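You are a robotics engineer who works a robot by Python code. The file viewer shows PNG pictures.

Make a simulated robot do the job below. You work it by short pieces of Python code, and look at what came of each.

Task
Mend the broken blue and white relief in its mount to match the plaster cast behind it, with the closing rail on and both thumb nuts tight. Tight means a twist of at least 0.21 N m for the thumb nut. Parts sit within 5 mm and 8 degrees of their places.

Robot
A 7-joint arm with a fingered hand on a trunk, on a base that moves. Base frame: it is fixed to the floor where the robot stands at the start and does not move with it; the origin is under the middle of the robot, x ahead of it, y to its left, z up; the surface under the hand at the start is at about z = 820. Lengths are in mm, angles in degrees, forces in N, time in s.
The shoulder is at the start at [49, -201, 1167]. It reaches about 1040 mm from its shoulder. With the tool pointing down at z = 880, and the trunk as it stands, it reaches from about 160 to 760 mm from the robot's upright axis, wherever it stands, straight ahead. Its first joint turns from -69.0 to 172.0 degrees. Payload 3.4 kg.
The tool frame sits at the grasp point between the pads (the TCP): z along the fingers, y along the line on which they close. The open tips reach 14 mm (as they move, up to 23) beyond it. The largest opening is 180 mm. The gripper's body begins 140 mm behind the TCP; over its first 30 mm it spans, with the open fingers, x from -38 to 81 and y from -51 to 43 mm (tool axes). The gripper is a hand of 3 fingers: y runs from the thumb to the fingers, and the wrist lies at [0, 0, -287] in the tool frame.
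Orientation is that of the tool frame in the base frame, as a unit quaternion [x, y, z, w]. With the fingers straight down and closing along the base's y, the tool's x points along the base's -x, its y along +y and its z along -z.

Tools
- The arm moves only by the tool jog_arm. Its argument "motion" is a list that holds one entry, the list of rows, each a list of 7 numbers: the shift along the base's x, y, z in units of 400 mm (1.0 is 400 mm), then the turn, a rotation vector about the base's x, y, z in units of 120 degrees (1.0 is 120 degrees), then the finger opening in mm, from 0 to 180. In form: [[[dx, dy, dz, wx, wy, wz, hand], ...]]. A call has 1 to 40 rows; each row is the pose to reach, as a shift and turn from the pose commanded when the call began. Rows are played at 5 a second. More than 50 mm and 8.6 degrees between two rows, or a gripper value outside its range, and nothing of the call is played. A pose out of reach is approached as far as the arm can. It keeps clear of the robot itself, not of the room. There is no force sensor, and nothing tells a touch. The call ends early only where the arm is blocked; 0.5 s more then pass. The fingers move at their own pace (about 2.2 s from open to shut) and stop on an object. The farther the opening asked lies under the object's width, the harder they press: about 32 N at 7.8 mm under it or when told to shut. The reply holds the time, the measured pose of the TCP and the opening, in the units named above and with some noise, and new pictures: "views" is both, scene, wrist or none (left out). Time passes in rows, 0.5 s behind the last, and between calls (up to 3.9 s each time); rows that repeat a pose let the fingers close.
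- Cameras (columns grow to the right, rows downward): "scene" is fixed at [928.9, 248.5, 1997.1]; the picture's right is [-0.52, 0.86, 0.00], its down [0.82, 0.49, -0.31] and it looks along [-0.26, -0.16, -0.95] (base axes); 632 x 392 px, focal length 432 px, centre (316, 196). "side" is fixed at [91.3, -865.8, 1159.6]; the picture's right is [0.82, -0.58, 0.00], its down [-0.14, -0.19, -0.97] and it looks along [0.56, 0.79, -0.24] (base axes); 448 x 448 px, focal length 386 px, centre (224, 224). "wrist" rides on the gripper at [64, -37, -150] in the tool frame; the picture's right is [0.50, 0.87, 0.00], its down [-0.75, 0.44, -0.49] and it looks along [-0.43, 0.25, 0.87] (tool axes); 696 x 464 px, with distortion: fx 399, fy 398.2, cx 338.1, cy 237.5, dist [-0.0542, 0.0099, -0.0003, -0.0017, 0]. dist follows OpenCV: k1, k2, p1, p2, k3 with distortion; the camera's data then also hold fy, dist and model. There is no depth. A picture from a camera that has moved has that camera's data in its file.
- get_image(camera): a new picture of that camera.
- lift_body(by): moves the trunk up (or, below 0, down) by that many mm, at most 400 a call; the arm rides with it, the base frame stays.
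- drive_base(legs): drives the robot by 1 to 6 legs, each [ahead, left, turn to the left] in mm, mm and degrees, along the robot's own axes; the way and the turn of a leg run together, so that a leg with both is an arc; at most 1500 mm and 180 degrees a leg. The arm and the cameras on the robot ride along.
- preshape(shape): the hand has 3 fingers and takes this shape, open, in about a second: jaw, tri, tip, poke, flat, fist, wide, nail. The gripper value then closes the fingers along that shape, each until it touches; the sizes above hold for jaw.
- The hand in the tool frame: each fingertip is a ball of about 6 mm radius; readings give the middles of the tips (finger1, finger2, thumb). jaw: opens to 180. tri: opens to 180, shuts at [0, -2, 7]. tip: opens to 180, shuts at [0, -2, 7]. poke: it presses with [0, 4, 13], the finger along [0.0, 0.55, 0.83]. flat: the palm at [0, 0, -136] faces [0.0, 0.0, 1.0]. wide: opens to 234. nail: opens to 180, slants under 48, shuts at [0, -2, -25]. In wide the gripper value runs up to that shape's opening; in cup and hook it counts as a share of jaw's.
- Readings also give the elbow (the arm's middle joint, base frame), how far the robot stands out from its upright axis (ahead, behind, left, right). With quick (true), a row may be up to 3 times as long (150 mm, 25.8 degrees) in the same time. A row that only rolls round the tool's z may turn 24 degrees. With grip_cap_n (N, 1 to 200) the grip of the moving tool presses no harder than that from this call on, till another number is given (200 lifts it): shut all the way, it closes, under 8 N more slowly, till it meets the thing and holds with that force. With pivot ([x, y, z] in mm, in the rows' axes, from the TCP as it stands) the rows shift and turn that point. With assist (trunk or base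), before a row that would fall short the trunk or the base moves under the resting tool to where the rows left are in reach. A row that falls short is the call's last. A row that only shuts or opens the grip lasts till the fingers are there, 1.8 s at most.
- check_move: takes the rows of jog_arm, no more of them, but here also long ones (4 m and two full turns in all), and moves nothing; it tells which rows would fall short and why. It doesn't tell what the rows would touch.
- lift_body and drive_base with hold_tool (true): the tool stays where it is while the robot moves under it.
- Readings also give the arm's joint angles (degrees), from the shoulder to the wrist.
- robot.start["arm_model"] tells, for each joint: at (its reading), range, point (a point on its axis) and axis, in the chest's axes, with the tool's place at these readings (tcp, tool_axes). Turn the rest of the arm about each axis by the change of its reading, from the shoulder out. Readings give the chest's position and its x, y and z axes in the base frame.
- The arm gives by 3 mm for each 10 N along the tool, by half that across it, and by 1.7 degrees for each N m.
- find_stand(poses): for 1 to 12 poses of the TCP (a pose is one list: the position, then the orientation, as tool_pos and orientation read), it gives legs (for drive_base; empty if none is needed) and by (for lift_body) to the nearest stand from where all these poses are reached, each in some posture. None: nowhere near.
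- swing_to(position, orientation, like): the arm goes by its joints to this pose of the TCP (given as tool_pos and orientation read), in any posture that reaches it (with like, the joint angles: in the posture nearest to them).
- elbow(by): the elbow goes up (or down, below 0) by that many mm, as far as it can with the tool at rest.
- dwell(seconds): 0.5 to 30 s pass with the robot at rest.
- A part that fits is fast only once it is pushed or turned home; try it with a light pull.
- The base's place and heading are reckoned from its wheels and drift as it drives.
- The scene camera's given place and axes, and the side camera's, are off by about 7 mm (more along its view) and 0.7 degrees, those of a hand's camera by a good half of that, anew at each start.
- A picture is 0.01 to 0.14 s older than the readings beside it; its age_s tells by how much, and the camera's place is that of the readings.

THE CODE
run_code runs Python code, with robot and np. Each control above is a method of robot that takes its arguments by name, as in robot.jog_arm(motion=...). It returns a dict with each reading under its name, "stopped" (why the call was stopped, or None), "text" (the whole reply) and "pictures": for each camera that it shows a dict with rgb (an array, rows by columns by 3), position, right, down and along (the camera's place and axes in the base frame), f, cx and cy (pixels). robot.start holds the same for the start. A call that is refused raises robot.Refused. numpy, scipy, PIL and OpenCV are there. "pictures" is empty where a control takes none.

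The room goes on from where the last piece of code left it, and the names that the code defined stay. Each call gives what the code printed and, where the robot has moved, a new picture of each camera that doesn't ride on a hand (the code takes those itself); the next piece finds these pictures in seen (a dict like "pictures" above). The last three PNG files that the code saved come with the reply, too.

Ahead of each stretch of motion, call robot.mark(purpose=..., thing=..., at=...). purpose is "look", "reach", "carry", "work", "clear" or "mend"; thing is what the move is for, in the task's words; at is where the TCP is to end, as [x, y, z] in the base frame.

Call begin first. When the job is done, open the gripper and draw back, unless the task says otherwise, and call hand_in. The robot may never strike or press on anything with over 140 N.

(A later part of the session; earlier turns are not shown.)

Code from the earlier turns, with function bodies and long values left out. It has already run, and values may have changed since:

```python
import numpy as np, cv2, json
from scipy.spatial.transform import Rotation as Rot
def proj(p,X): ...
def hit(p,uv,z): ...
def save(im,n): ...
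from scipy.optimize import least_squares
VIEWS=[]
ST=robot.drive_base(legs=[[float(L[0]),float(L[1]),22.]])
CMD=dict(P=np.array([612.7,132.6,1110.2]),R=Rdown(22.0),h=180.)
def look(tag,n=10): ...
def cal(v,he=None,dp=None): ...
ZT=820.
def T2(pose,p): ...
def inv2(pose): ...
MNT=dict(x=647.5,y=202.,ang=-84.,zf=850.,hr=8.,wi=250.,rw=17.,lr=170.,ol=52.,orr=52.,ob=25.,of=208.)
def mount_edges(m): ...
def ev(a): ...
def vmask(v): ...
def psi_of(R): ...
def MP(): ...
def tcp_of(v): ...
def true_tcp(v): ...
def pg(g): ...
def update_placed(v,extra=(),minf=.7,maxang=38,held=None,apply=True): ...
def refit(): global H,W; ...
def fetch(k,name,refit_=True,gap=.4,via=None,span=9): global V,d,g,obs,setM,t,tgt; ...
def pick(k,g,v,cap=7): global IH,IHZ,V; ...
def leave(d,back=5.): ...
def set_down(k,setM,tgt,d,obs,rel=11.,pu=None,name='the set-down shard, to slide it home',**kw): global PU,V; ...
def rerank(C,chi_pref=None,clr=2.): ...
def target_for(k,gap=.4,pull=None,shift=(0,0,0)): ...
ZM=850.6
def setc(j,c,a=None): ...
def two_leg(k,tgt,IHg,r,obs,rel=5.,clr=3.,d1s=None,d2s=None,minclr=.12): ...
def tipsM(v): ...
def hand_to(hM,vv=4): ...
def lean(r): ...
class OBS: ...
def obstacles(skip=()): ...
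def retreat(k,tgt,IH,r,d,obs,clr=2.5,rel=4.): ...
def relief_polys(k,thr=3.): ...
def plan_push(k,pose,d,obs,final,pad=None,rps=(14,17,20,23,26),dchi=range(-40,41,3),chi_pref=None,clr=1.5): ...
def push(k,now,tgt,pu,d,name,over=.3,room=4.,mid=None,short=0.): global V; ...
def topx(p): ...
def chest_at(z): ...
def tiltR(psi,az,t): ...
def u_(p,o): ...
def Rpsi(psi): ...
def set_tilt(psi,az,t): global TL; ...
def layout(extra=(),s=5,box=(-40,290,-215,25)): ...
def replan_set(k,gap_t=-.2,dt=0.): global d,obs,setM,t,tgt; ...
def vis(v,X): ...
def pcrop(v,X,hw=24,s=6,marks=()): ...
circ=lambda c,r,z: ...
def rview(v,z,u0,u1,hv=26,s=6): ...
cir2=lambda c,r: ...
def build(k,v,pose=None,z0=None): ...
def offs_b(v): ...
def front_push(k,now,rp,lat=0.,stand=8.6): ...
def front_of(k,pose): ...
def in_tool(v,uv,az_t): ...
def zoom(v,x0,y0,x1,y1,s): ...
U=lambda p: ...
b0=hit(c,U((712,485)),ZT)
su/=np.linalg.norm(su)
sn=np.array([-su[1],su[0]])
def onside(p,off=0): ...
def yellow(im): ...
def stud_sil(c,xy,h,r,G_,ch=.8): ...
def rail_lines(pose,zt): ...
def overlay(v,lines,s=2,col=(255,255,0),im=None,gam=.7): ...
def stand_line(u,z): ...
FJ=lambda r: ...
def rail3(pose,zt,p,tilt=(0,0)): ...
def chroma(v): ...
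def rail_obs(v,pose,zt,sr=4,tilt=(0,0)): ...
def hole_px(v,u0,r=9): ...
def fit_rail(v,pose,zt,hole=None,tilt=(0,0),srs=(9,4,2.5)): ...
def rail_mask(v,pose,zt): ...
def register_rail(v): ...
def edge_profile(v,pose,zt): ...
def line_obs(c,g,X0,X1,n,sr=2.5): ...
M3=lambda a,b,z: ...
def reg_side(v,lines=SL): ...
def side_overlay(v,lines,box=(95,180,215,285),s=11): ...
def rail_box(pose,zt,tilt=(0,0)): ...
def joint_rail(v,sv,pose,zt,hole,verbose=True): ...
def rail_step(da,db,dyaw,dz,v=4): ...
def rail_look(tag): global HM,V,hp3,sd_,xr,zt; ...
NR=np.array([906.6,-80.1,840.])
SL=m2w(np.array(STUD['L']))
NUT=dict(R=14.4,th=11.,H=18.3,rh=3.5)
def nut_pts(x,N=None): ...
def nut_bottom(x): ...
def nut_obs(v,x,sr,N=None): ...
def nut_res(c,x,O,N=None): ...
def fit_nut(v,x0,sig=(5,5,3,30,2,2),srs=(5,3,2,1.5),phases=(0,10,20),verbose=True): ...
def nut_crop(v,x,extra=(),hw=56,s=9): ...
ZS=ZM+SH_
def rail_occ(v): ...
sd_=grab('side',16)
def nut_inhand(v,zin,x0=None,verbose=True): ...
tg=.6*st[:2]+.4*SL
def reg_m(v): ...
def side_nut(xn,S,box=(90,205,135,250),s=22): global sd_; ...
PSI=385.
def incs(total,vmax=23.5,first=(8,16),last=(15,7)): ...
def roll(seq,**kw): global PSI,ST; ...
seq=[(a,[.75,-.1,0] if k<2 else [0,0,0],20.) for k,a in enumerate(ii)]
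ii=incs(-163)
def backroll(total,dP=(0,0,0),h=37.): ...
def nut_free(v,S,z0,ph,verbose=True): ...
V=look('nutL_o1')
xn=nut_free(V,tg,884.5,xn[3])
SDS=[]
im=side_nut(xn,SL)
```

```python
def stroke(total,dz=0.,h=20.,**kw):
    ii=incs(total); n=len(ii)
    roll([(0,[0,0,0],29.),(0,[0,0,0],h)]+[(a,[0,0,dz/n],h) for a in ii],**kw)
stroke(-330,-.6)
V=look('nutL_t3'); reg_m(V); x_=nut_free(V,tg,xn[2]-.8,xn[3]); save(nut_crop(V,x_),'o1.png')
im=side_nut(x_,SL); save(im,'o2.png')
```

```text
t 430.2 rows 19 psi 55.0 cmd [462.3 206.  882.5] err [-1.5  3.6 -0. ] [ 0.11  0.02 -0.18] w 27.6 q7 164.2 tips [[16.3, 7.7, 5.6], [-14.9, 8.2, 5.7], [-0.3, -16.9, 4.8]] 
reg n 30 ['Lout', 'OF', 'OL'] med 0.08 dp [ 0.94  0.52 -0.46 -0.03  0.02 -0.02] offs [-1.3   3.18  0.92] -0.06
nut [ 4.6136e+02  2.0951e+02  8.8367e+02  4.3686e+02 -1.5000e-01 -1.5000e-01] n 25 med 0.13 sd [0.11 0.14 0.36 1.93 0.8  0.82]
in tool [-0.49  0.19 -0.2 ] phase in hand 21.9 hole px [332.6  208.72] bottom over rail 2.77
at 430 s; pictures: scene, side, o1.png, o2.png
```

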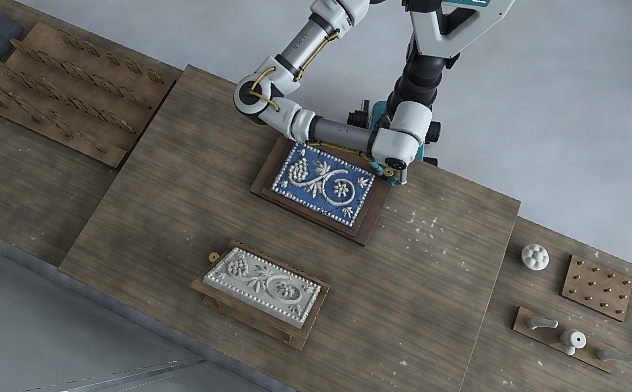

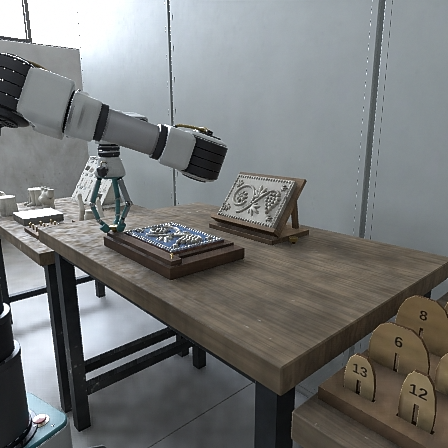

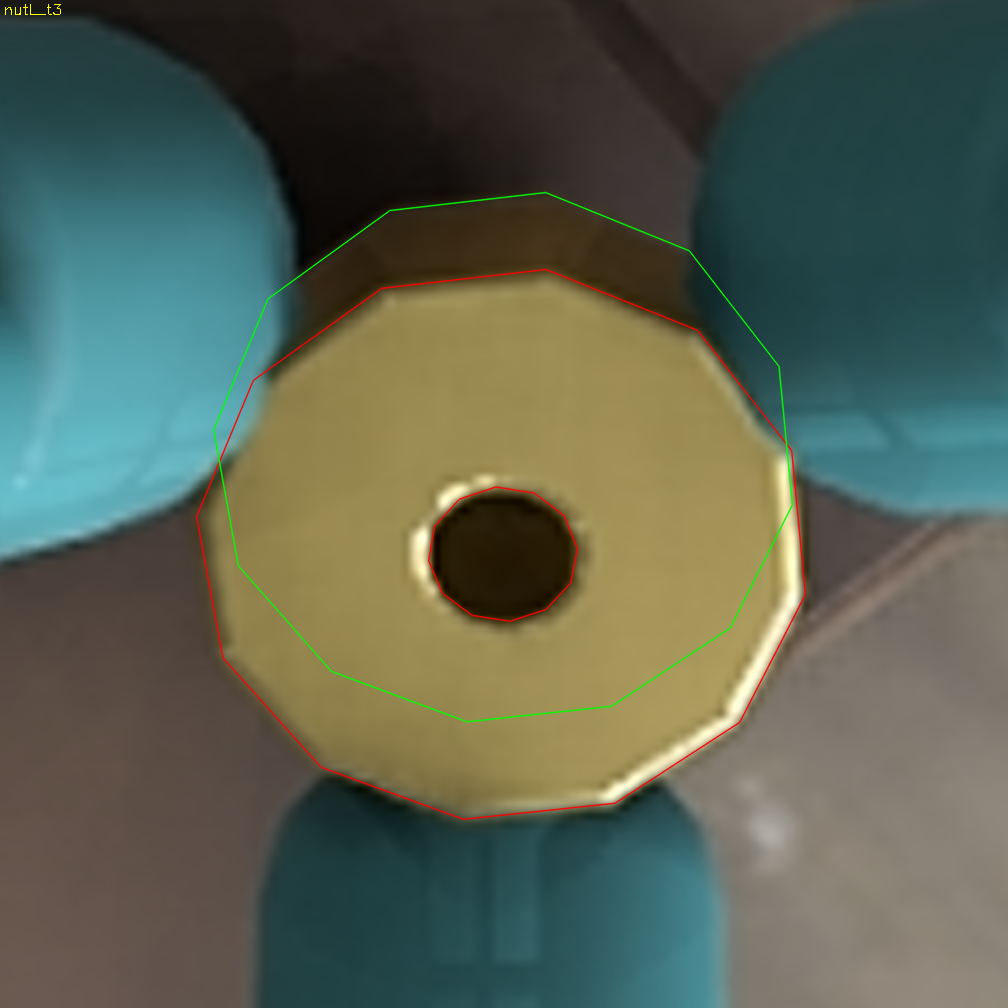

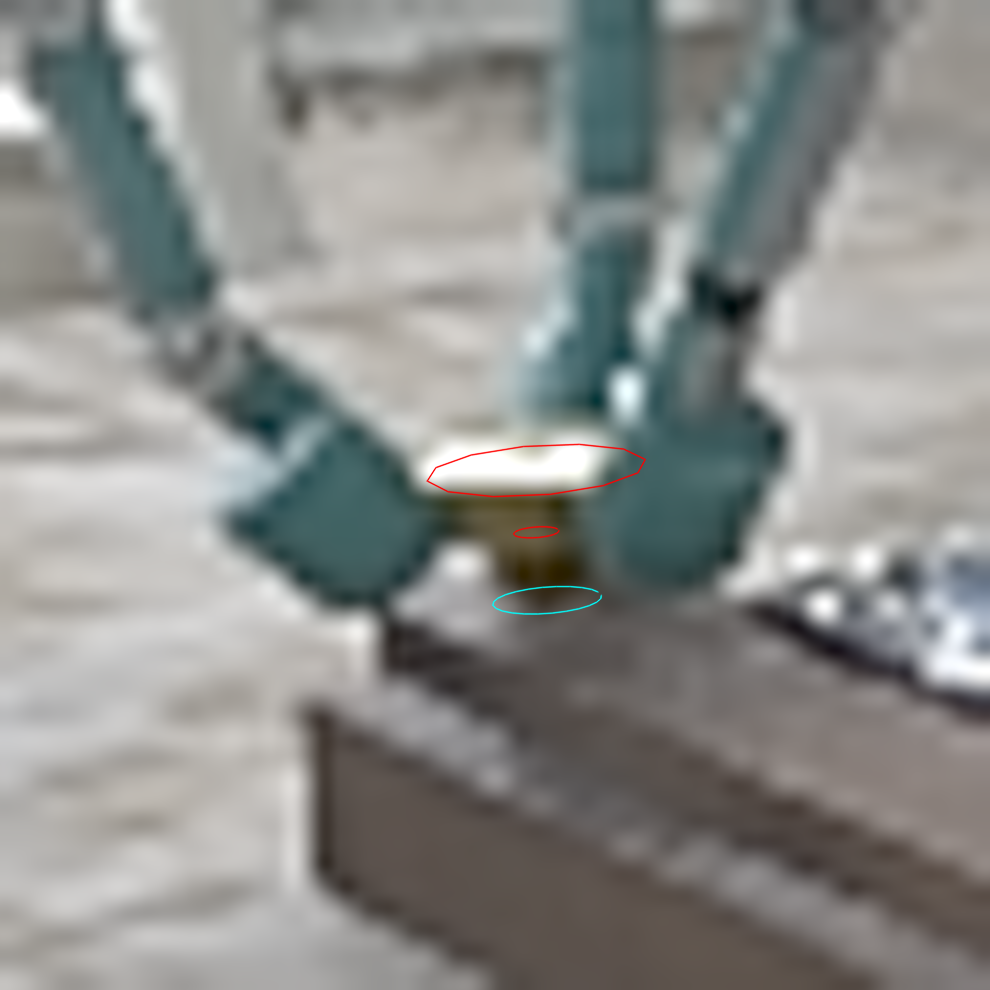

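```python
backroll(330)
V=look('nutL_o2'); reg_m(V); xn=nut_free(V,tg,883.8,x_[3]); im=side_nut(xn,SL); SDS.append(sd_['rgb'].copy())
if xn[2]-NUT['H']-ZM-12>2:
    stroke(-330,-.5)
    V=look('nutL_t4'); reg_m(V); x_=nut_free(V,tg,xn[2]-1,xn[3]); save(nut_crop(V,x_),'o1.png'); save(side_nut(x_,SL),'o2.png')
```

```text
t 434.8 rows 17 psi 385.0 cmd [462.3 206.  882.5] err [-2.8  0.3  0.2] [-0.   -0.11 -0.04] w 36.3 q7 -162.6 tips [[21.9, 12.0, 6.8], [-21.4, 13.0, 6.6], [0.4, -24.8, 8.5]] 
reg n 41 ['Bout', 'Lout', 'OB1', 'OF', 'OL'] med 0.12 dp [ 1.44  0.06  0.67  0.03 -0.07 -0.02] offs [-1.11  2.44  1.25] -0.02
nut [ 4.6146e+02  2.0960e+02  8.8364e+02  4.3687e+02 -9.0000e-02 -7.0000e-02] n 31 med 0.1 sd [0.15 0.09 0.32 1.41 0.73 0.75]
in tool [-0.16  1.22  0.15] phase in hand 21.9 hole px [335.19 208.86] bottom over rail 2.74
t 439.8 rows 19 psi 55.0 cmd [462.3 206.  882. ] err [-1.6  2.   0.8] [ 0.2   0.16 -0.04] w 24.0 q7 163.9 tips [[15.4, 7.3, 7.1], [-14.8, 9.4, 7.1], [-0.1, -15.9, 5.6]] 
reg n 30 ['Lout', 'OF', 'OL'] med 0.05 dp [ 0.72  0.74 -0.09 -0.01 -0.03  0.09] offs [-1.74  3.44  0.71] -0.05
nut [ 4.6129e+02  2.0955e+02  8.8302e+02  4.3999e+02 -6.0000e-02 -1.0000e-02] n 23 med 0.1 sd [0.12 0.16 0.44 1.8  0.86 0.81]
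in tool [-0.73 -0.17 -0.27] phase in hand 25.0 hole px [331.55 208.85] bottom over rail 2.12
at 440 s; pictures: scene, side, o1.png, o2.png
```

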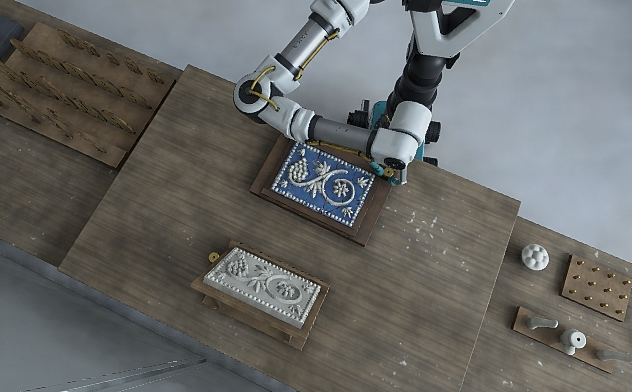

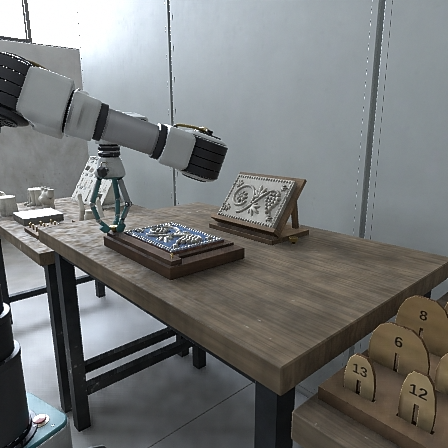

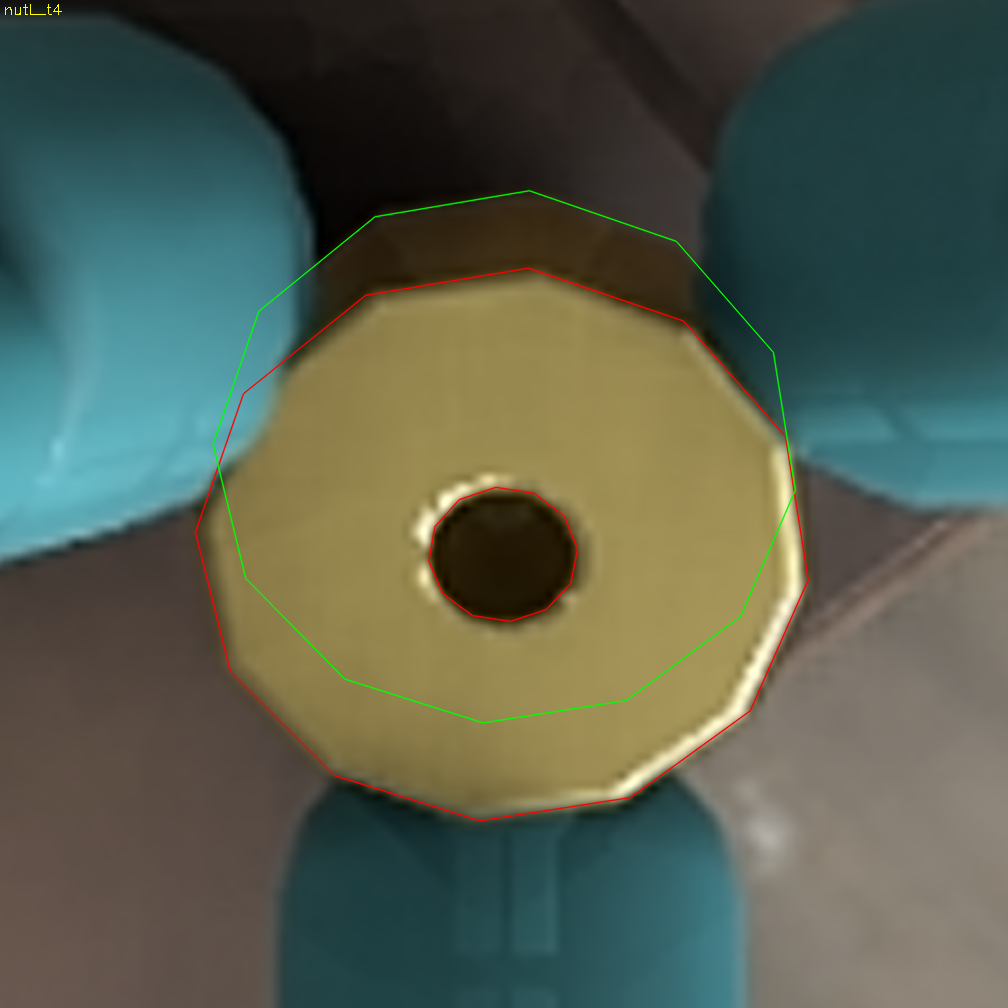

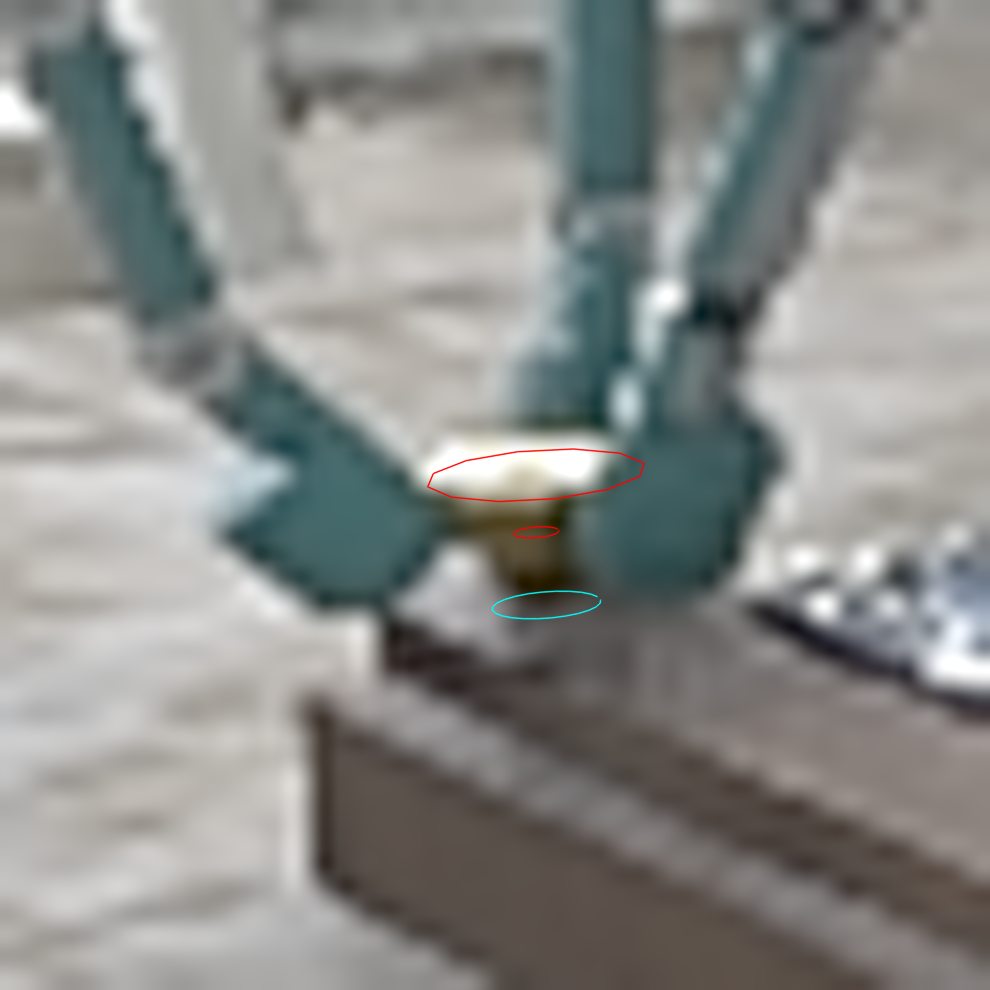

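```python
backroll(310,dP=(0,-.2,0))
V=look('nutL_o3'); reg_m(V); xn=nut_free(V,tg,882.8,x_[3]); im=side_nut(xn,SL); SDS.append(sd_['rgb'].copy())
stroke(-155,-.2)
V=look('nutL_t5'); x_=nut_free(V,tg,xn[2]-.4,xn[3]-155); ph=(x_[3]-psi_of(true_tcp(V)[1]))%30
if abs(ph-17)<6:
    ii=incs(-155); roll([(a,[0,0,-.2/len(ii)],20.) for a in ii])
    V=look('nutL_t6'); reg_m(V); x_=nut_free(V,tg,xn[2]-.9,xn[3]-310)
save(nut_crop(V,x_),'o1.png'); save(side_nut(x_,SL),'o2.png')
```

```text
t 444.4 rows 16 psi 365.0 cmd [462.3 205.8 882. ] err [-2.2  0.7 -0. ] [0.02 0.11 0.04] w 36.2 q7 -142.9 tips [[21.1, 12.1, 7.3], [-22.6, 12.2, 6.8], [-0.6, -25.0, 8.3]] 
reg n 35 ['OF', 'OL'] med 0.14 dp [ 1.02  0.29  0.23 -0.01 -0.01  0.02] offs [-0.78  3.12 -0.61] 0.06
nut [ 4.6163e+02  2.0967e+02  8.8181e+02  4.3739e+02  3.9000e-01 -2.1000e-01] n 30 med 0.13 sd [0.15 0.06 0.32 1.4  0.74 0.79]
in tool [ 0.23  0.77 -0.37] phase in hand 12.3 hole px [334.69 208.17] bottom over rail 0.91
t 447.8 rows 11 psi 210.0 cmd [462.3 205.8 881.8] err [-2.6  2.4 -0.1] [ 0.11  0.11 -0.34] w 25.5 q7 11.4 tips [[16.9, 7.7, 7.0], [-15.3, 6.9, 7.3], [0.1, -17.4, 5.8]] 
nut [ 4.6095e+02  2.0868e+02  8.8415e+02  2.8463e+02 -5.9000e-01 -8.0000e-02] n 22 med 0.08 sd [0.16 0.1  0.39 1.84 0.83 0.81]
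in tool [ 0.62 -1.23 -0.67] phase in hand 15.0 hole px [330.92 205.52] bottom over rail 3.25
t 450.2 rows 9 psi 55.0 cmd [462.3 205.8 881.6] err [-1.1  1.5 -0.2] [ 0.    0.   -0.51] w 24.8 q7 164.4 tips [[15.4, 8.8, 7.0], [-14.8, 8.8, 6.4], [0.1, -15.7, 5.9]] 
reg n 28 ['Lout', 'OF', 'OL'] med 0.04 dp [-0.25  0.47 -0.25 -0.01  0.01 -0.  ] offs [-2.09  3.14  0.21] -0.46
nut [ 4.6027e+02  2.0975e+02  8.8083e+02  1.3311e+02 -3.0000e-02  8.1000e-01] n 23 med 0.1 sd [0.11 0.15 0.37 1.98 0.81 0.82]
in tool [-0.4   0.75  1.02] phase in hand 18.6 hole px [333.92 207.89] bottom over rail -0.07
at 450 s; pictures: scene, side, o1.png, o2.png
```

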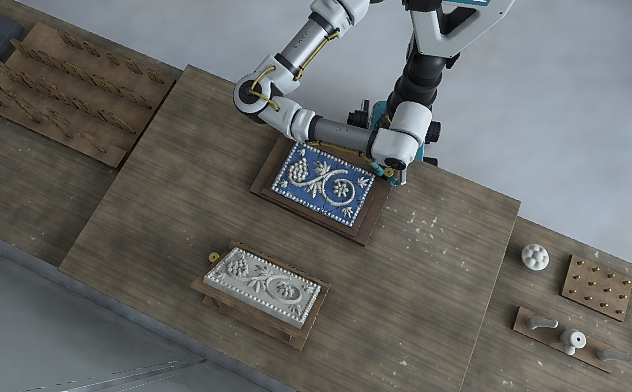

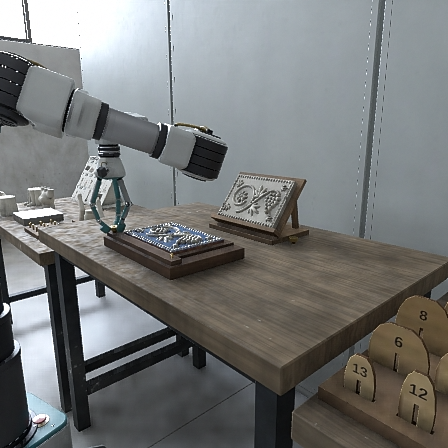

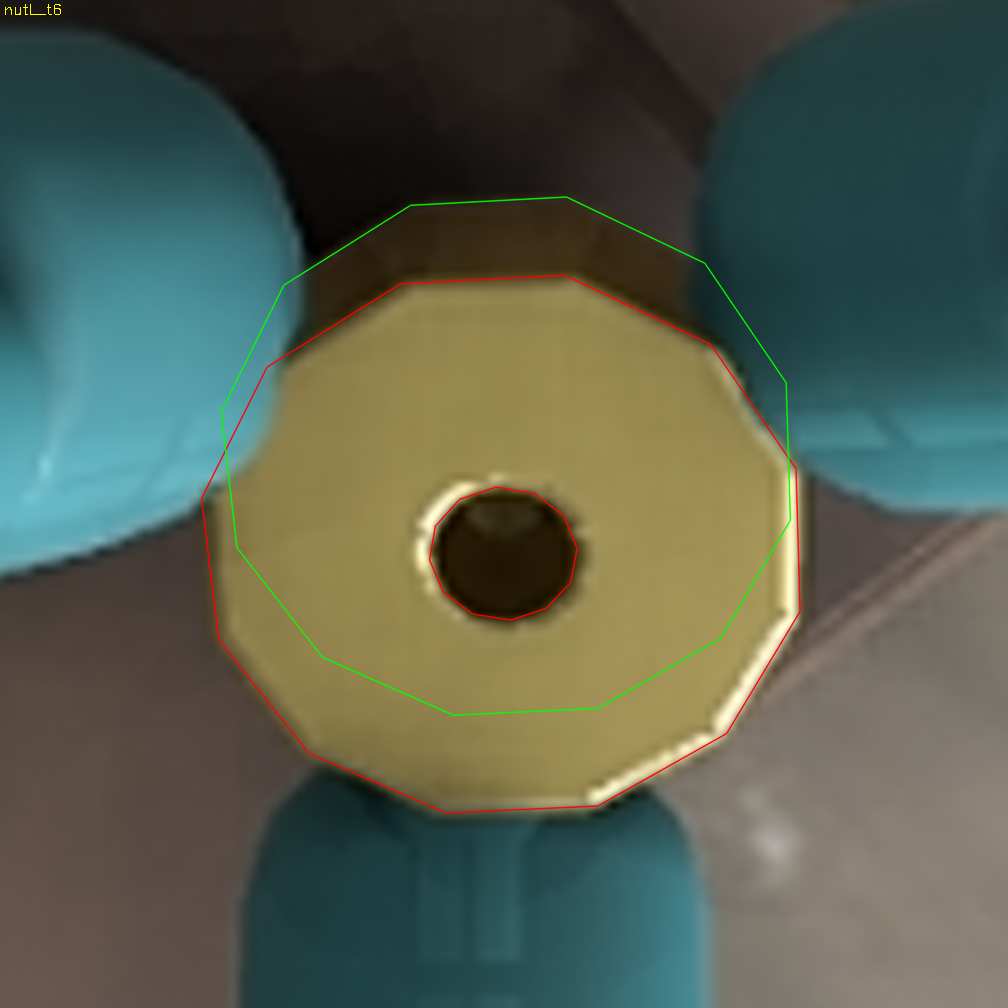

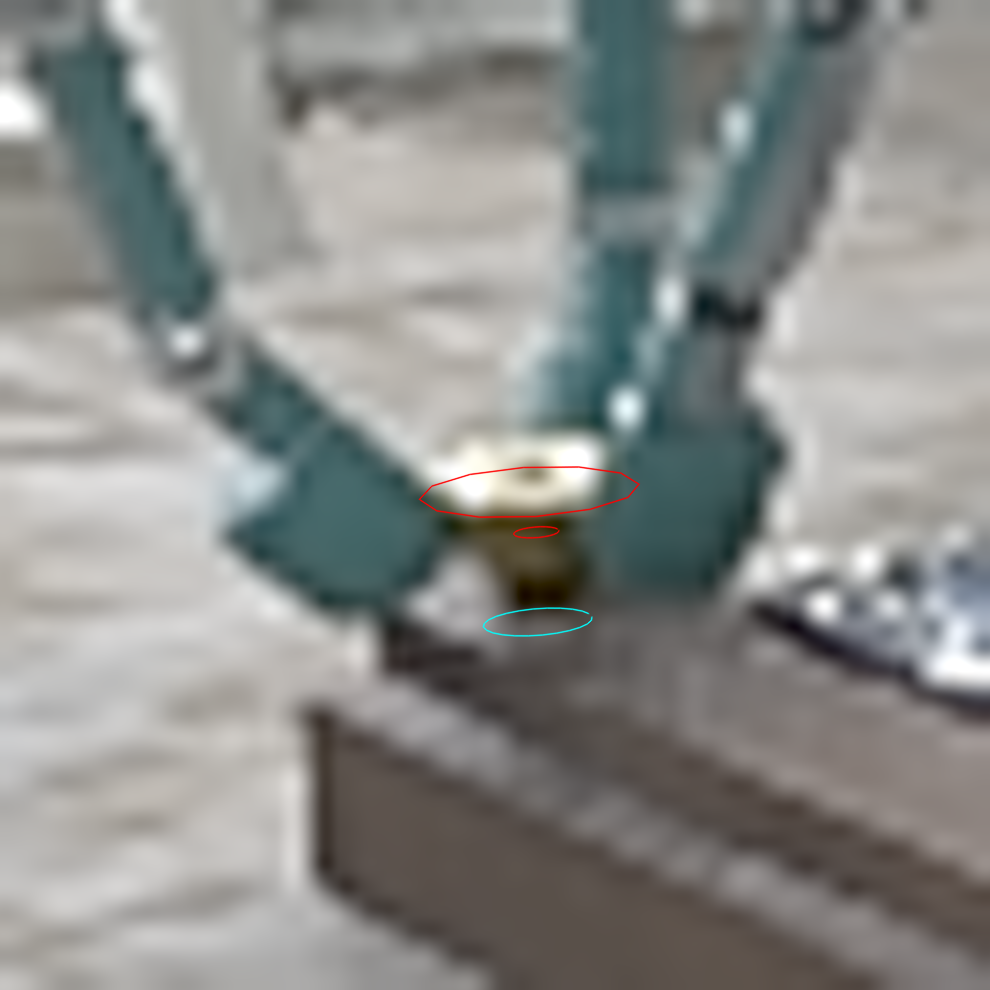

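```python
def nut_tool(v,verbose=True):
    """nut pose relative to the hand only"""
    P,R=true_tcp(v); x=fit_nut(v,np.r_[P+R.apply([-.5,0,0]),psi_of(R)+15,0,0],sig=(3,3,1,60,1,1),phases=(-10,0,10),verbose=False); ph=(x[3]-psi_of(R))%30
    if verbose: print('   in tool',R.inv().apply(x[:3]-P).round(2),'phase in hand',round(ph,1),'world',round(x[3]%30,1),'px',proj(cal(v),x[:3]).round(2))
    return x,ph
def turn_checked(steps,tag,h=20.,tol=5.,grip=True,**kw):
    global V,x_,PHI
    for k,s in enumerate(steps):
        if k==0 and grip: stroke(s,s/360*.9,h,**kw)
        else: ii=incs(s); roll([(a,[0,0,a/360*.9],h) for a in ii],**kw)
        V=look(tag); x_,ph=nut_tool(V); d=(ph-PHI+15)%30-15; PHI=ph; print('   lag',round(d,1))
        if abs(d)>tol: return False
    return True
backroll(332,dP=(0,0,.3))
V=look('nutL_o4'); reg_m(V); xn=nut_free(V,tg,882,x_[3]); im=side_nut(xn,SL); SDS.append(sd_['rgb'].copy()); x_,PHI=nut_tool(V)
free=turn_checked([-165,-165],'nutL_t7'); print(free)
save(nut_crop(V,x_),'o1.png'); save(side_nut(x_,SL),'o2.png')
```

```text
t 455.0 rows 17 psi 387.0 cmd [462.3 205.8 881.9] err [-2.2  1.8  0.9] [ 0.24  0.22 -0.21] w 37.3 q7 -164.6 tips [[21.0, 12.7, 7.4], [-21.2, 11.1, 6.8], [0.2, -25.4, 6.7]] 
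reg n 41 ['Bout', 'Lout', 'OB1', 'OF', 'OL'] med 0.13 dp [ 0.14 -0.23  0.64  0.04 -0.07 -0.09] offs [-1.19  2.89  0.59] -0.29
nut [ 4.6148e+02  2.0958e+02  8.8179e+02  1.3043e+02 -5.0000e-02 -3.6000e-01] n 30 med 0.07 sd [0.13 0.08 0.3  1.42 0.74 0.77]
in tool [-0.32  0.94  0.75] phase in hand 13.7 hole px [334.42 208.23] bottom over rail 0.89
   in tool [-0.54  1.05  1.13] phase in hand 13.6 world 10.3 px [334.41 208.36]
t 458.4 rows 12 psi 222.0 cmd [462.3 205.8 881.5] err [-1.6  2.4  0.1] [ 0.22  0.14 -0.07] w 28.7 q7 -0.8 tips [[14.7, 7.4, 6.1], [-15.7, 7.7, 6.0], [0.1, -16.2, 4.7]] 
   in tool [-1.31 -0.51  1.21] phase in hand 15.1 world 27.0 px [330.19 208.04]
   lag 1.5
t 460.9 rows 10 psi 57.0 cmd [462.3 205.8 881.1] err [-2.6  0.9 -0.3] [0.08 0.14 0.66] w 28.6 q7 161.3 tips [[15.2, 0.8, 5.3], [-12.7, 14.1, 6.2], [-0.6, -15.8, 5.2]] 
   in tool [-1.96  1.21  0.91] phase in hand 22.3 world 19.9 px [333.04 211.44]
   lag 7.2
False
at 461 s; pictures: scene, side, o1.png, o2.png
```

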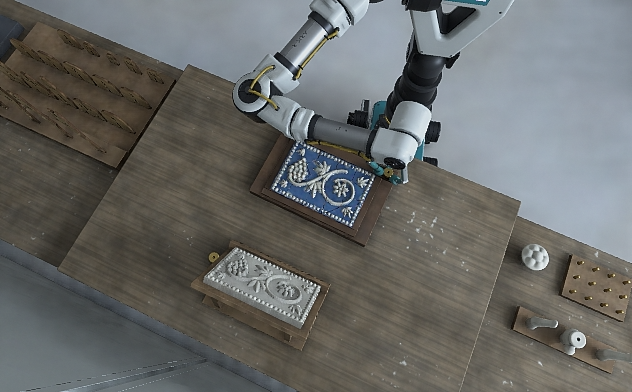

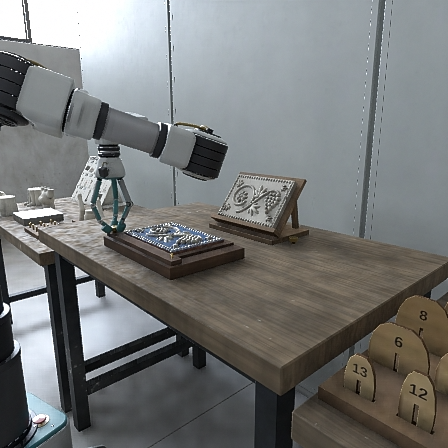

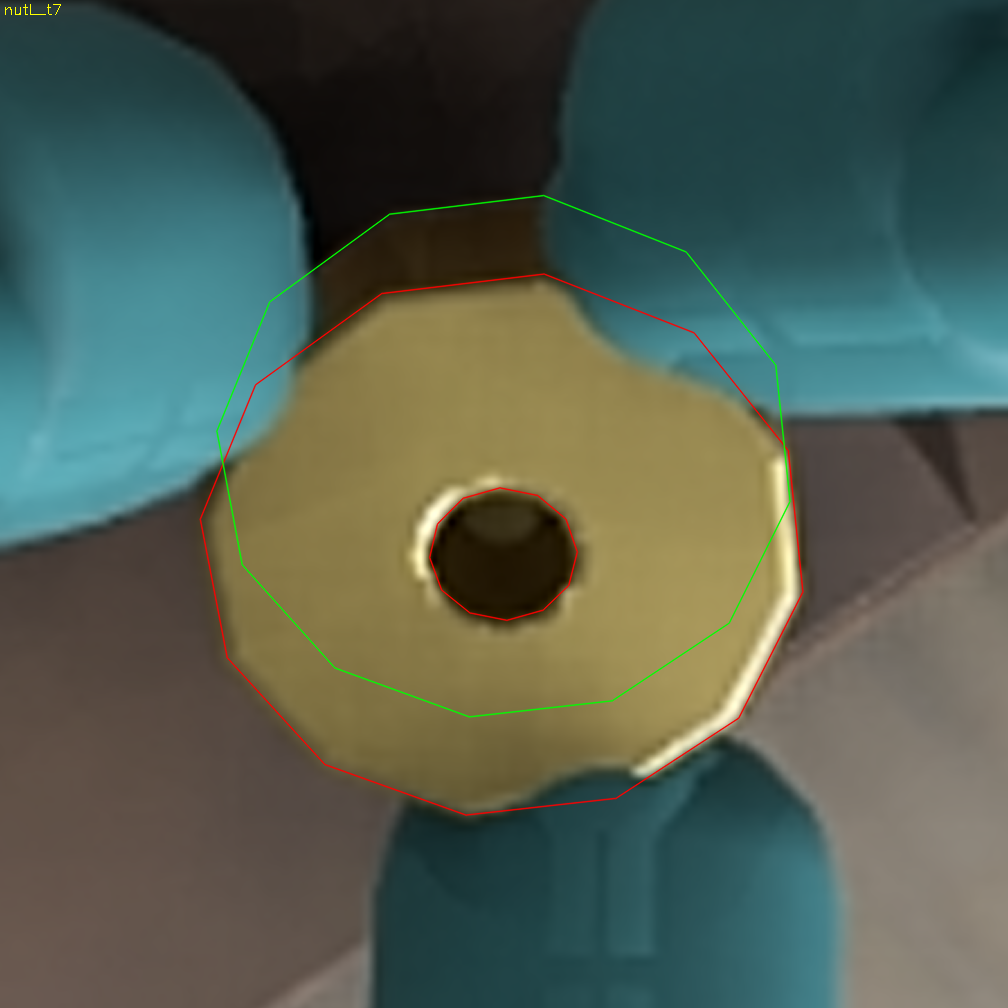

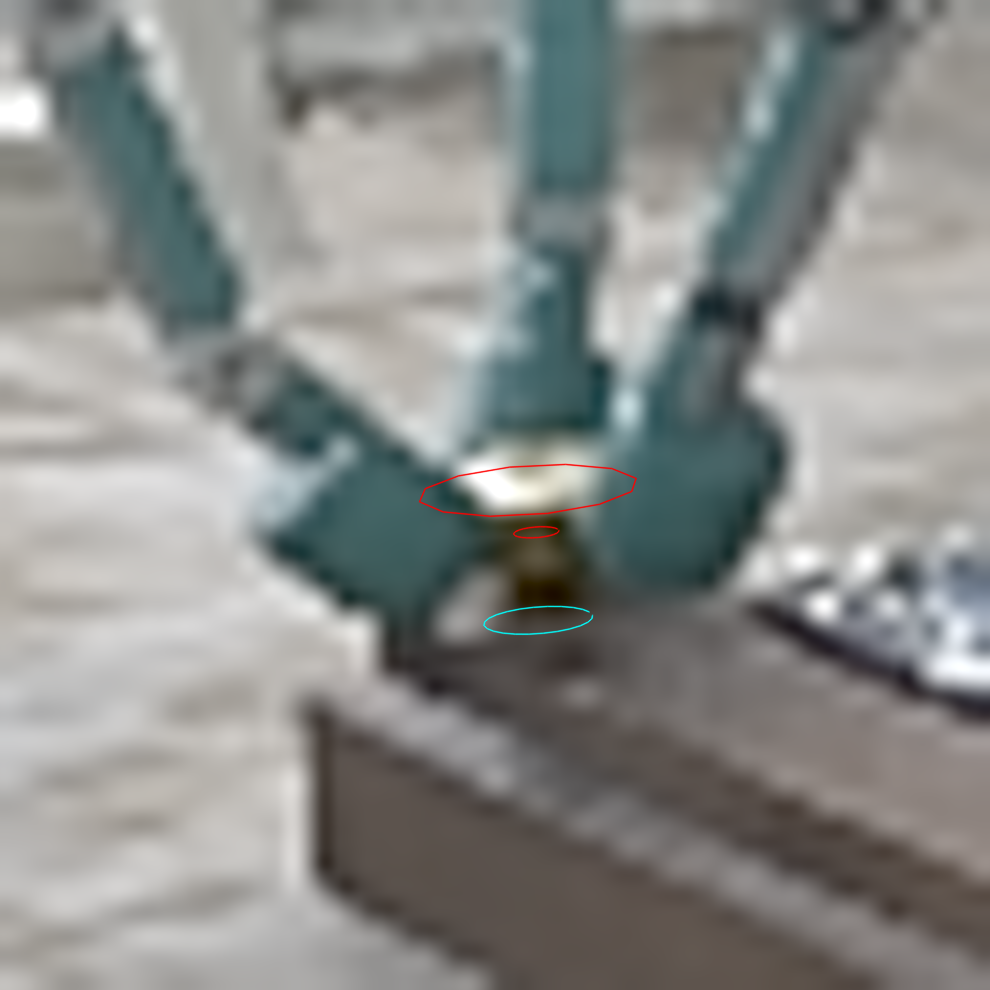

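```python
Vl=V; reg_m(Vl); q_l=ST['joint angles']
def readings(n=25):
    ys=[];qs=[]
    for i in range(n):
        r=robot.get_image(camera='wrist'); p=r['pictures']['wrist']; ys.append(psi_of(tcp_of(p)[1]))
        if 'joint angles' in r: qs.append(r['joint angles'])
    return np.mean(ys),np.std(ys),(np.mean(qs,0).round(2) if qs else None)
yl=readings(6); print(yl)
roll([(0,[0,0,0],37.)])
V=look('nutL_rel'); reg_m(V); x_,PHI=nut_tool(V); yr=readings(6); print(yr)
def rel_yaw(v0,v1):
    """hand yaw change from picture v0 to v1, by tracking the fixed background"""
    g=[cv2.cvtColor(np.clip(v['rgb'],0,255).astype(np.uint8),cv2.COLOR_RGB2GRAY) for v in(v0,v1)]
    m=cv2.dilate((vmask(v0)|vmask(v1)).astype(np.uint8),np.ones((25,25)))==0; m[150:270,270:400]=False
    c0=cal(v0); p0=cv2.goodFeaturesToTrack(g[0],500,.01,6,mask=m.astype(np.uint8)); p1,ok,_=cv2.calcOpticalFlowPyrLK(g[0],g[1],p0,None,winSize=(15,15),maxLevel=2); p0=p0[ok[:,0]>0,0]; p1=p1[ok[:,0]>0,0]
    Xm=hit(c0,p0,ZM+17); ab=T2(inv2(MP()),Xm[:,:2]); inm=(ab[:,0]>0)&(ab[:,0]<251)&(ab[:,1]>-170)&(ab[:,1]<0); Xt=hit(c0,p0,ZT); abt=T2(inv2(MP()),Xt[:,:2]); ont=(abt[:,1]>-270)&((abt[:,0]<-75)|(abt[:,0]>325)|(abt[:,1]<-225))
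    k=inm|ont; X=np.where(inm[:,None],Xm,Xt)[k]; p1=p1[k]; dp0=v0.get('dp',np.zeros(6))
    s=least_squares(lambda d:(proj(cal(v0,dp=dp0+d),X)-p1).ravel(),np.zeros(6),loss='soft_l1',f_scale=.15); print('tracked',k.sum(),'med',np.median(np.abs(s.fun)).round(2),'move',s.x.round(3)); return s.x[5]
dy=rel_yaw(Vl,V); print('spring back',dy,'-> twist',abs(dy)/1.7)
save(np.hstack([zoom(Vl,265,130,401,280,5),zoom(V,265,130,401,280,5)]),'o1.png')
```

```text
reg n 28 ['Lout', 'OF', 'OL'] med 0.03 dp [ 0.02  0.51 -0.11 -0.01 -0.02  0.06] offs [-3.58  1.77  0.97] 0.68
(np.float64(57.62231579001491), np.float64(0.0), None)
t 461.9 rows 1 psi 57.0 cmd [462.3 205.8 881.1] err [-2.2  0.8 -0.3] [0.08 0.14 0.07] w 35.2 q7 161.8 tips [[19.6, 4.1, 4.7], [-15.9, 16.5, 6.1], [0.3, -20.2, 5.3]] 
reg n 33 ['Lout', 'OF', 'OL'] med 0.05 dp [ 0.97  0.93 -0.11 -0.01 -0.01  0.05] offs [-1.35  2.41  0.92] 0.11
   in tool [-0.97  1.16  0.92] phase in hand 23.0 world 20.1 px [334.11 209.51]
(np.float64(57.05627699632762), np.float64(7.105427357601002e-15), None)
tracked 180 med 0.13 move [ 0.804  0.557  0.071 -0.052 -0.052 -0.574]
spring back -0.5741321529127544 -> twist 0.33772479583103204
at 462 s; pictures: scene, side, o1.png
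```

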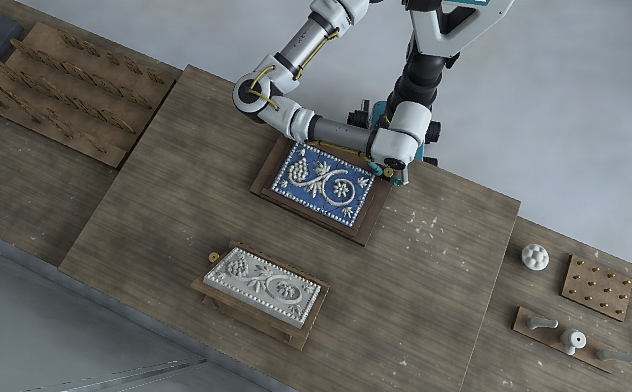

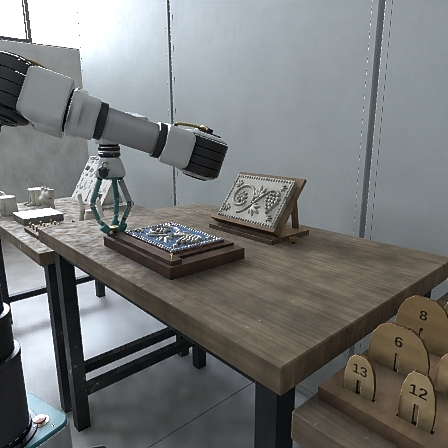

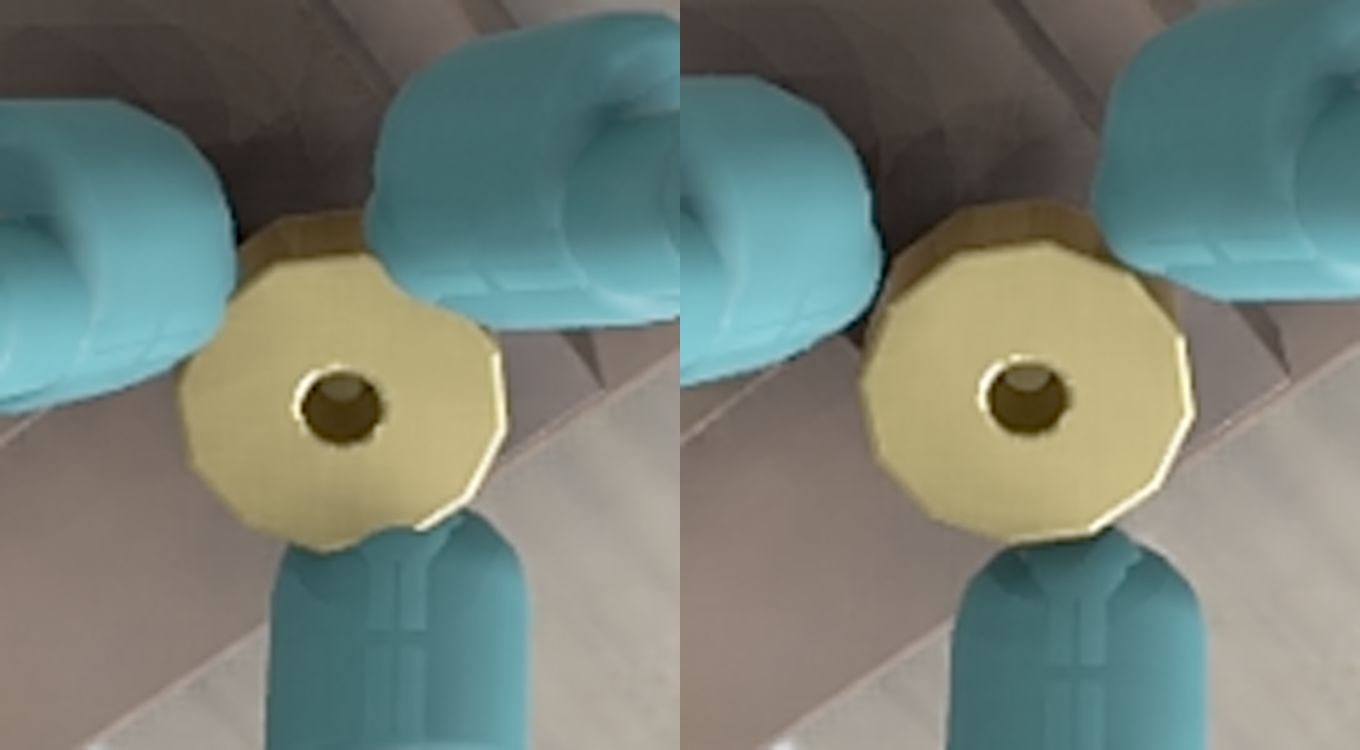

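```python
print(b0,su,sn)
ims=[]
for i,v in enumerate(VIEWS):
    if 'st' not in v: continue
    c=cal(v); d=NR-c['position']
    if d@c['along']<.6*np.linalg.norm(d): continue
    u=proj(c,NR)
    if 25<u[0]<670 and 25<u[1]<440 and np.linalg.norm(d)<420 and not vmask(v)[int(u[1]),int(u[0])]: ims.append((np.linalg.norm(d),v))
ims.sort(key=lambda t:t[0]); print([(round(d),v['tag']) for d,v in ims])
S3=lambda u,n,z:np.r_[np.array(b0)[:2]+u*np.array(su)[:2]+n*np.array(sn)[:2],ZT+z]
t52=np.tan(np.radians(52))
side_lines=[np.array([S3(0,0,0),S3(0,0,14),S3(170,0,14),S3(170,0,0)]),np.array([S3(30,0,73-37*t52),S3(160,0,73+93*t52),S3(168,0,62+101*t52),S3(30,0,62-37*t52)]),np.array([S3(6,0,14),S3(6,0,48),S3(30,0,48),S3(30,0,14)])]
cr=[pcrop(v,NR+[0,20,25],hw=110,s=2,marks=[(circ(NR[:2],14,840),(255,0,0))]+[(l,(255,255,0)) for l in side_lines]) for d,v in ims[:6]]
while len(cr)%3: cr.append(cr[0]*0)
save(np.vstack([np.hstack(cr[i:i+3]) for i in range(0,len(cr),3)]),'o1.png')
save(side_overlay(sd_,[(l,(255,255,0)) for l in side_lines]+[(circ(NR[:2],14,840),(255,0,0))],box=(200,160,320,260),s=10),'o2.png')
```

```text
[837.4154757  -57.662584   821.53183432] [0.99368165 0.11223538] [-0.11223538  0.99368165]
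[(320, 'H_hover'), (352, 'rail_hover')]
at 462 s; pictures: o1.png, o2.png
```

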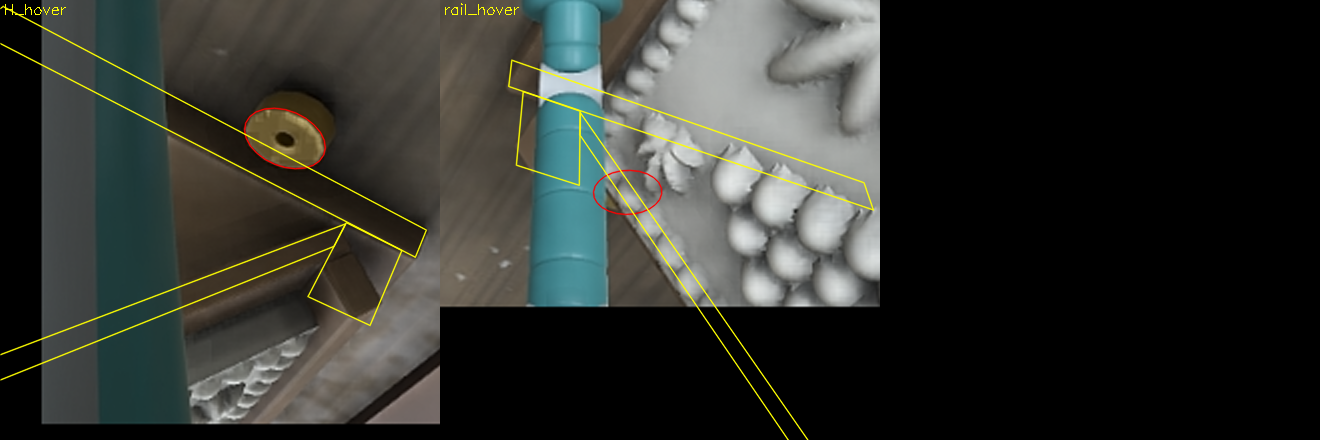

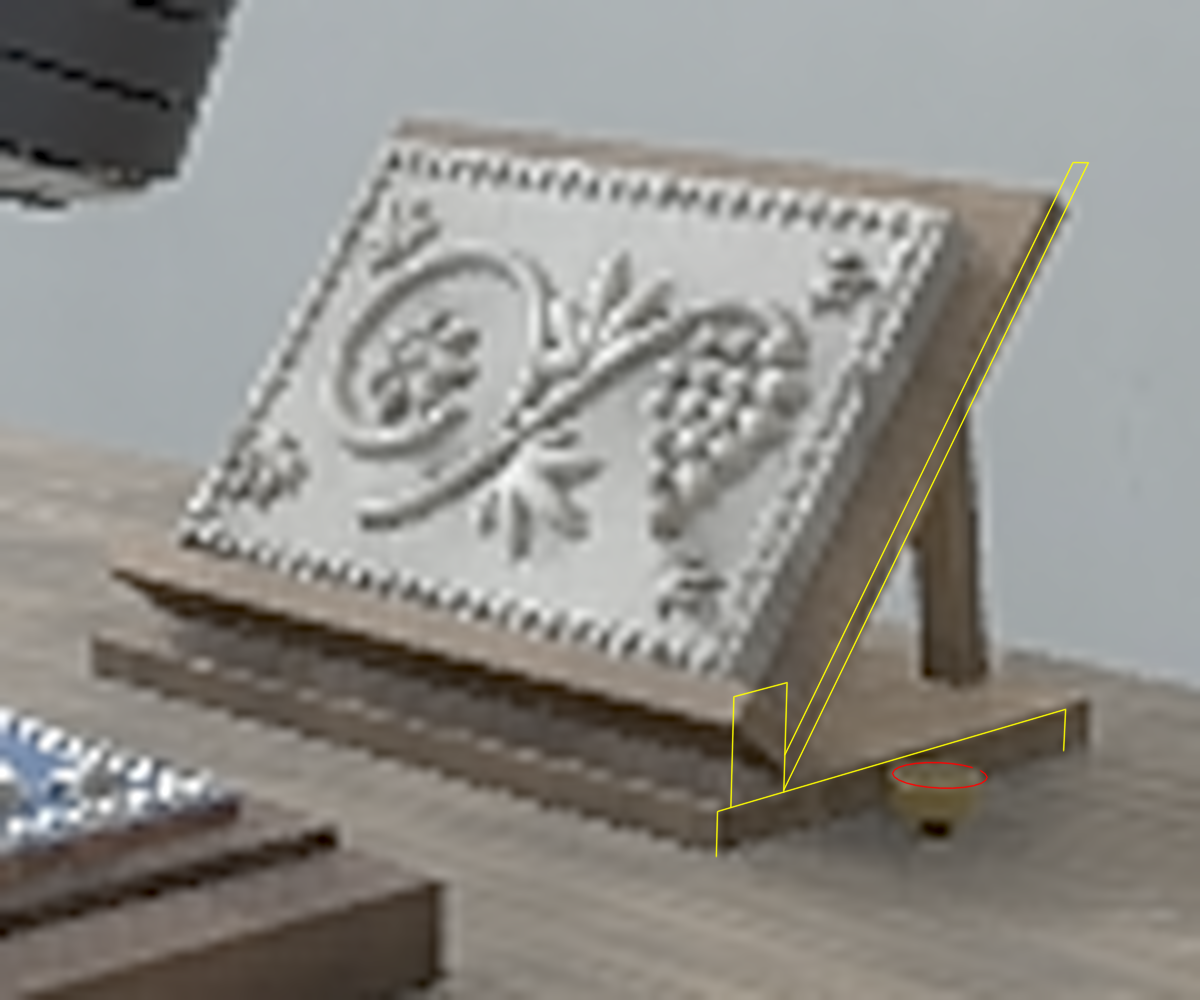

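```python
def poly_d(p,poly):
    poly=np.array(poly,float); a=poly; b=np.roll(poly,-1,0); e=b-a; w=p[:,None]-a; t=np.clip((w*e).sum(2)/(e*e).sum(1),0,1); d=np.linalg.norm(w-t[...,None]*e,axis=2).min(1)
    cr=e[:,0]*w[...,1]-e[:,1]*w[...,0]; ins=(cr>=0).all(1)|(cr<=0).all(1); return np.where(ins,0,d)
zb=lambda u,z67:z67+(u-67)*t52
PARTS=[([(0,0),(185,0),(185,14),(0,14)],0),([(4,14),(32,14),(32,48),(4,48)],0),([(28,14),(34,14),(170,zb(170,58)),(156,zb(156,78)),(28,zb(28,78))],0),([(12,40),(32,25),(156,186),(134,203)],15),([(120,14),(175,14),(150,150),(125,150)],20)]
def stand_d(X):
    q=X[:,:2]-b0[:2]; u=q@su; n=q@sn; p=np.c_[u,X[:,2]-ZT]
    return np.min([np.hypot(poly_d(p,pl),np.maximum(np.maximum(n0-n,n-300),0)) for pl,n0 in PARTS],0)
def hand_pts(P,R,w):
    J=FJ(w/2+6); rad=[6.5,8,11,12]; X=[];r=[]
    for d in([np.sqrt(3)/2,.5],[-np.sqrt(3)/2,.5],[0,-1]):
        for k in range(3):
            for f in np.linspace(0,1,10):
                q=J[k]+f*(J[k+1]-J[k]); X.append([d[0]*q[0],d[1]*q[0],-q[1]]); r.append(rad[k]+f*(rad[k+1]-rad[k]))
    for z in(143,165,190,230,290):
        for a in range(0,360,20): X.append([*(43*ev(a)),-z]); r.append(4)
    X.append([64,-37,-165]); r.append(32)
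    return P+R.apply(np.array(X)),np.array(r)
def clear_(P,R,w):
    X,r=hand_pts(P,R,w); return (stand_d(X)-r).min()
azA=6.4-90
def tilted(psi,t): 
    R=tiltR(psi,azA,t); return R
Rt_=tilted(151,10); print('wrist offset',Rt_.apply([0,0,-287]).round(0))
sg=1 if Rt_.apply([0,0,-287])[1]<0 else -1
for t in(6,8,10,12):
    row=[]
    for psi in range(141,186,5):
        R=tilted(psi,sg*t); Pg=np.r_[NR[:2],ZT+13.4]-R.apply([0,0,6.5])
        row.append(min(clear_(Pg+s*R.apply([0,0,-1]),R,39) for s in np.arange(0,90,5)))
    print(t,np.round(row,1))
```

```text
wrist offset [ -6.  50. 283.]
6 [ -4.   -2.9  -0.1  -1.4  -6.7 -11.  -11.1 -11.2 -11.2]
8 [ -2.7  -1.4   1.3   2.3  -2.9  -8.1 -11.  -11.1 -11.2]
10 [ -1.3   0.1   2.8   5.8   0.5  -4.6  -9.4 -11.  -11.1]
12 [  0.    1.6   4.2   7.2   3.9  -1.3  -6.5 -10.6 -11.1]
at 462 s; pictures: none, as the robot has not moved
```

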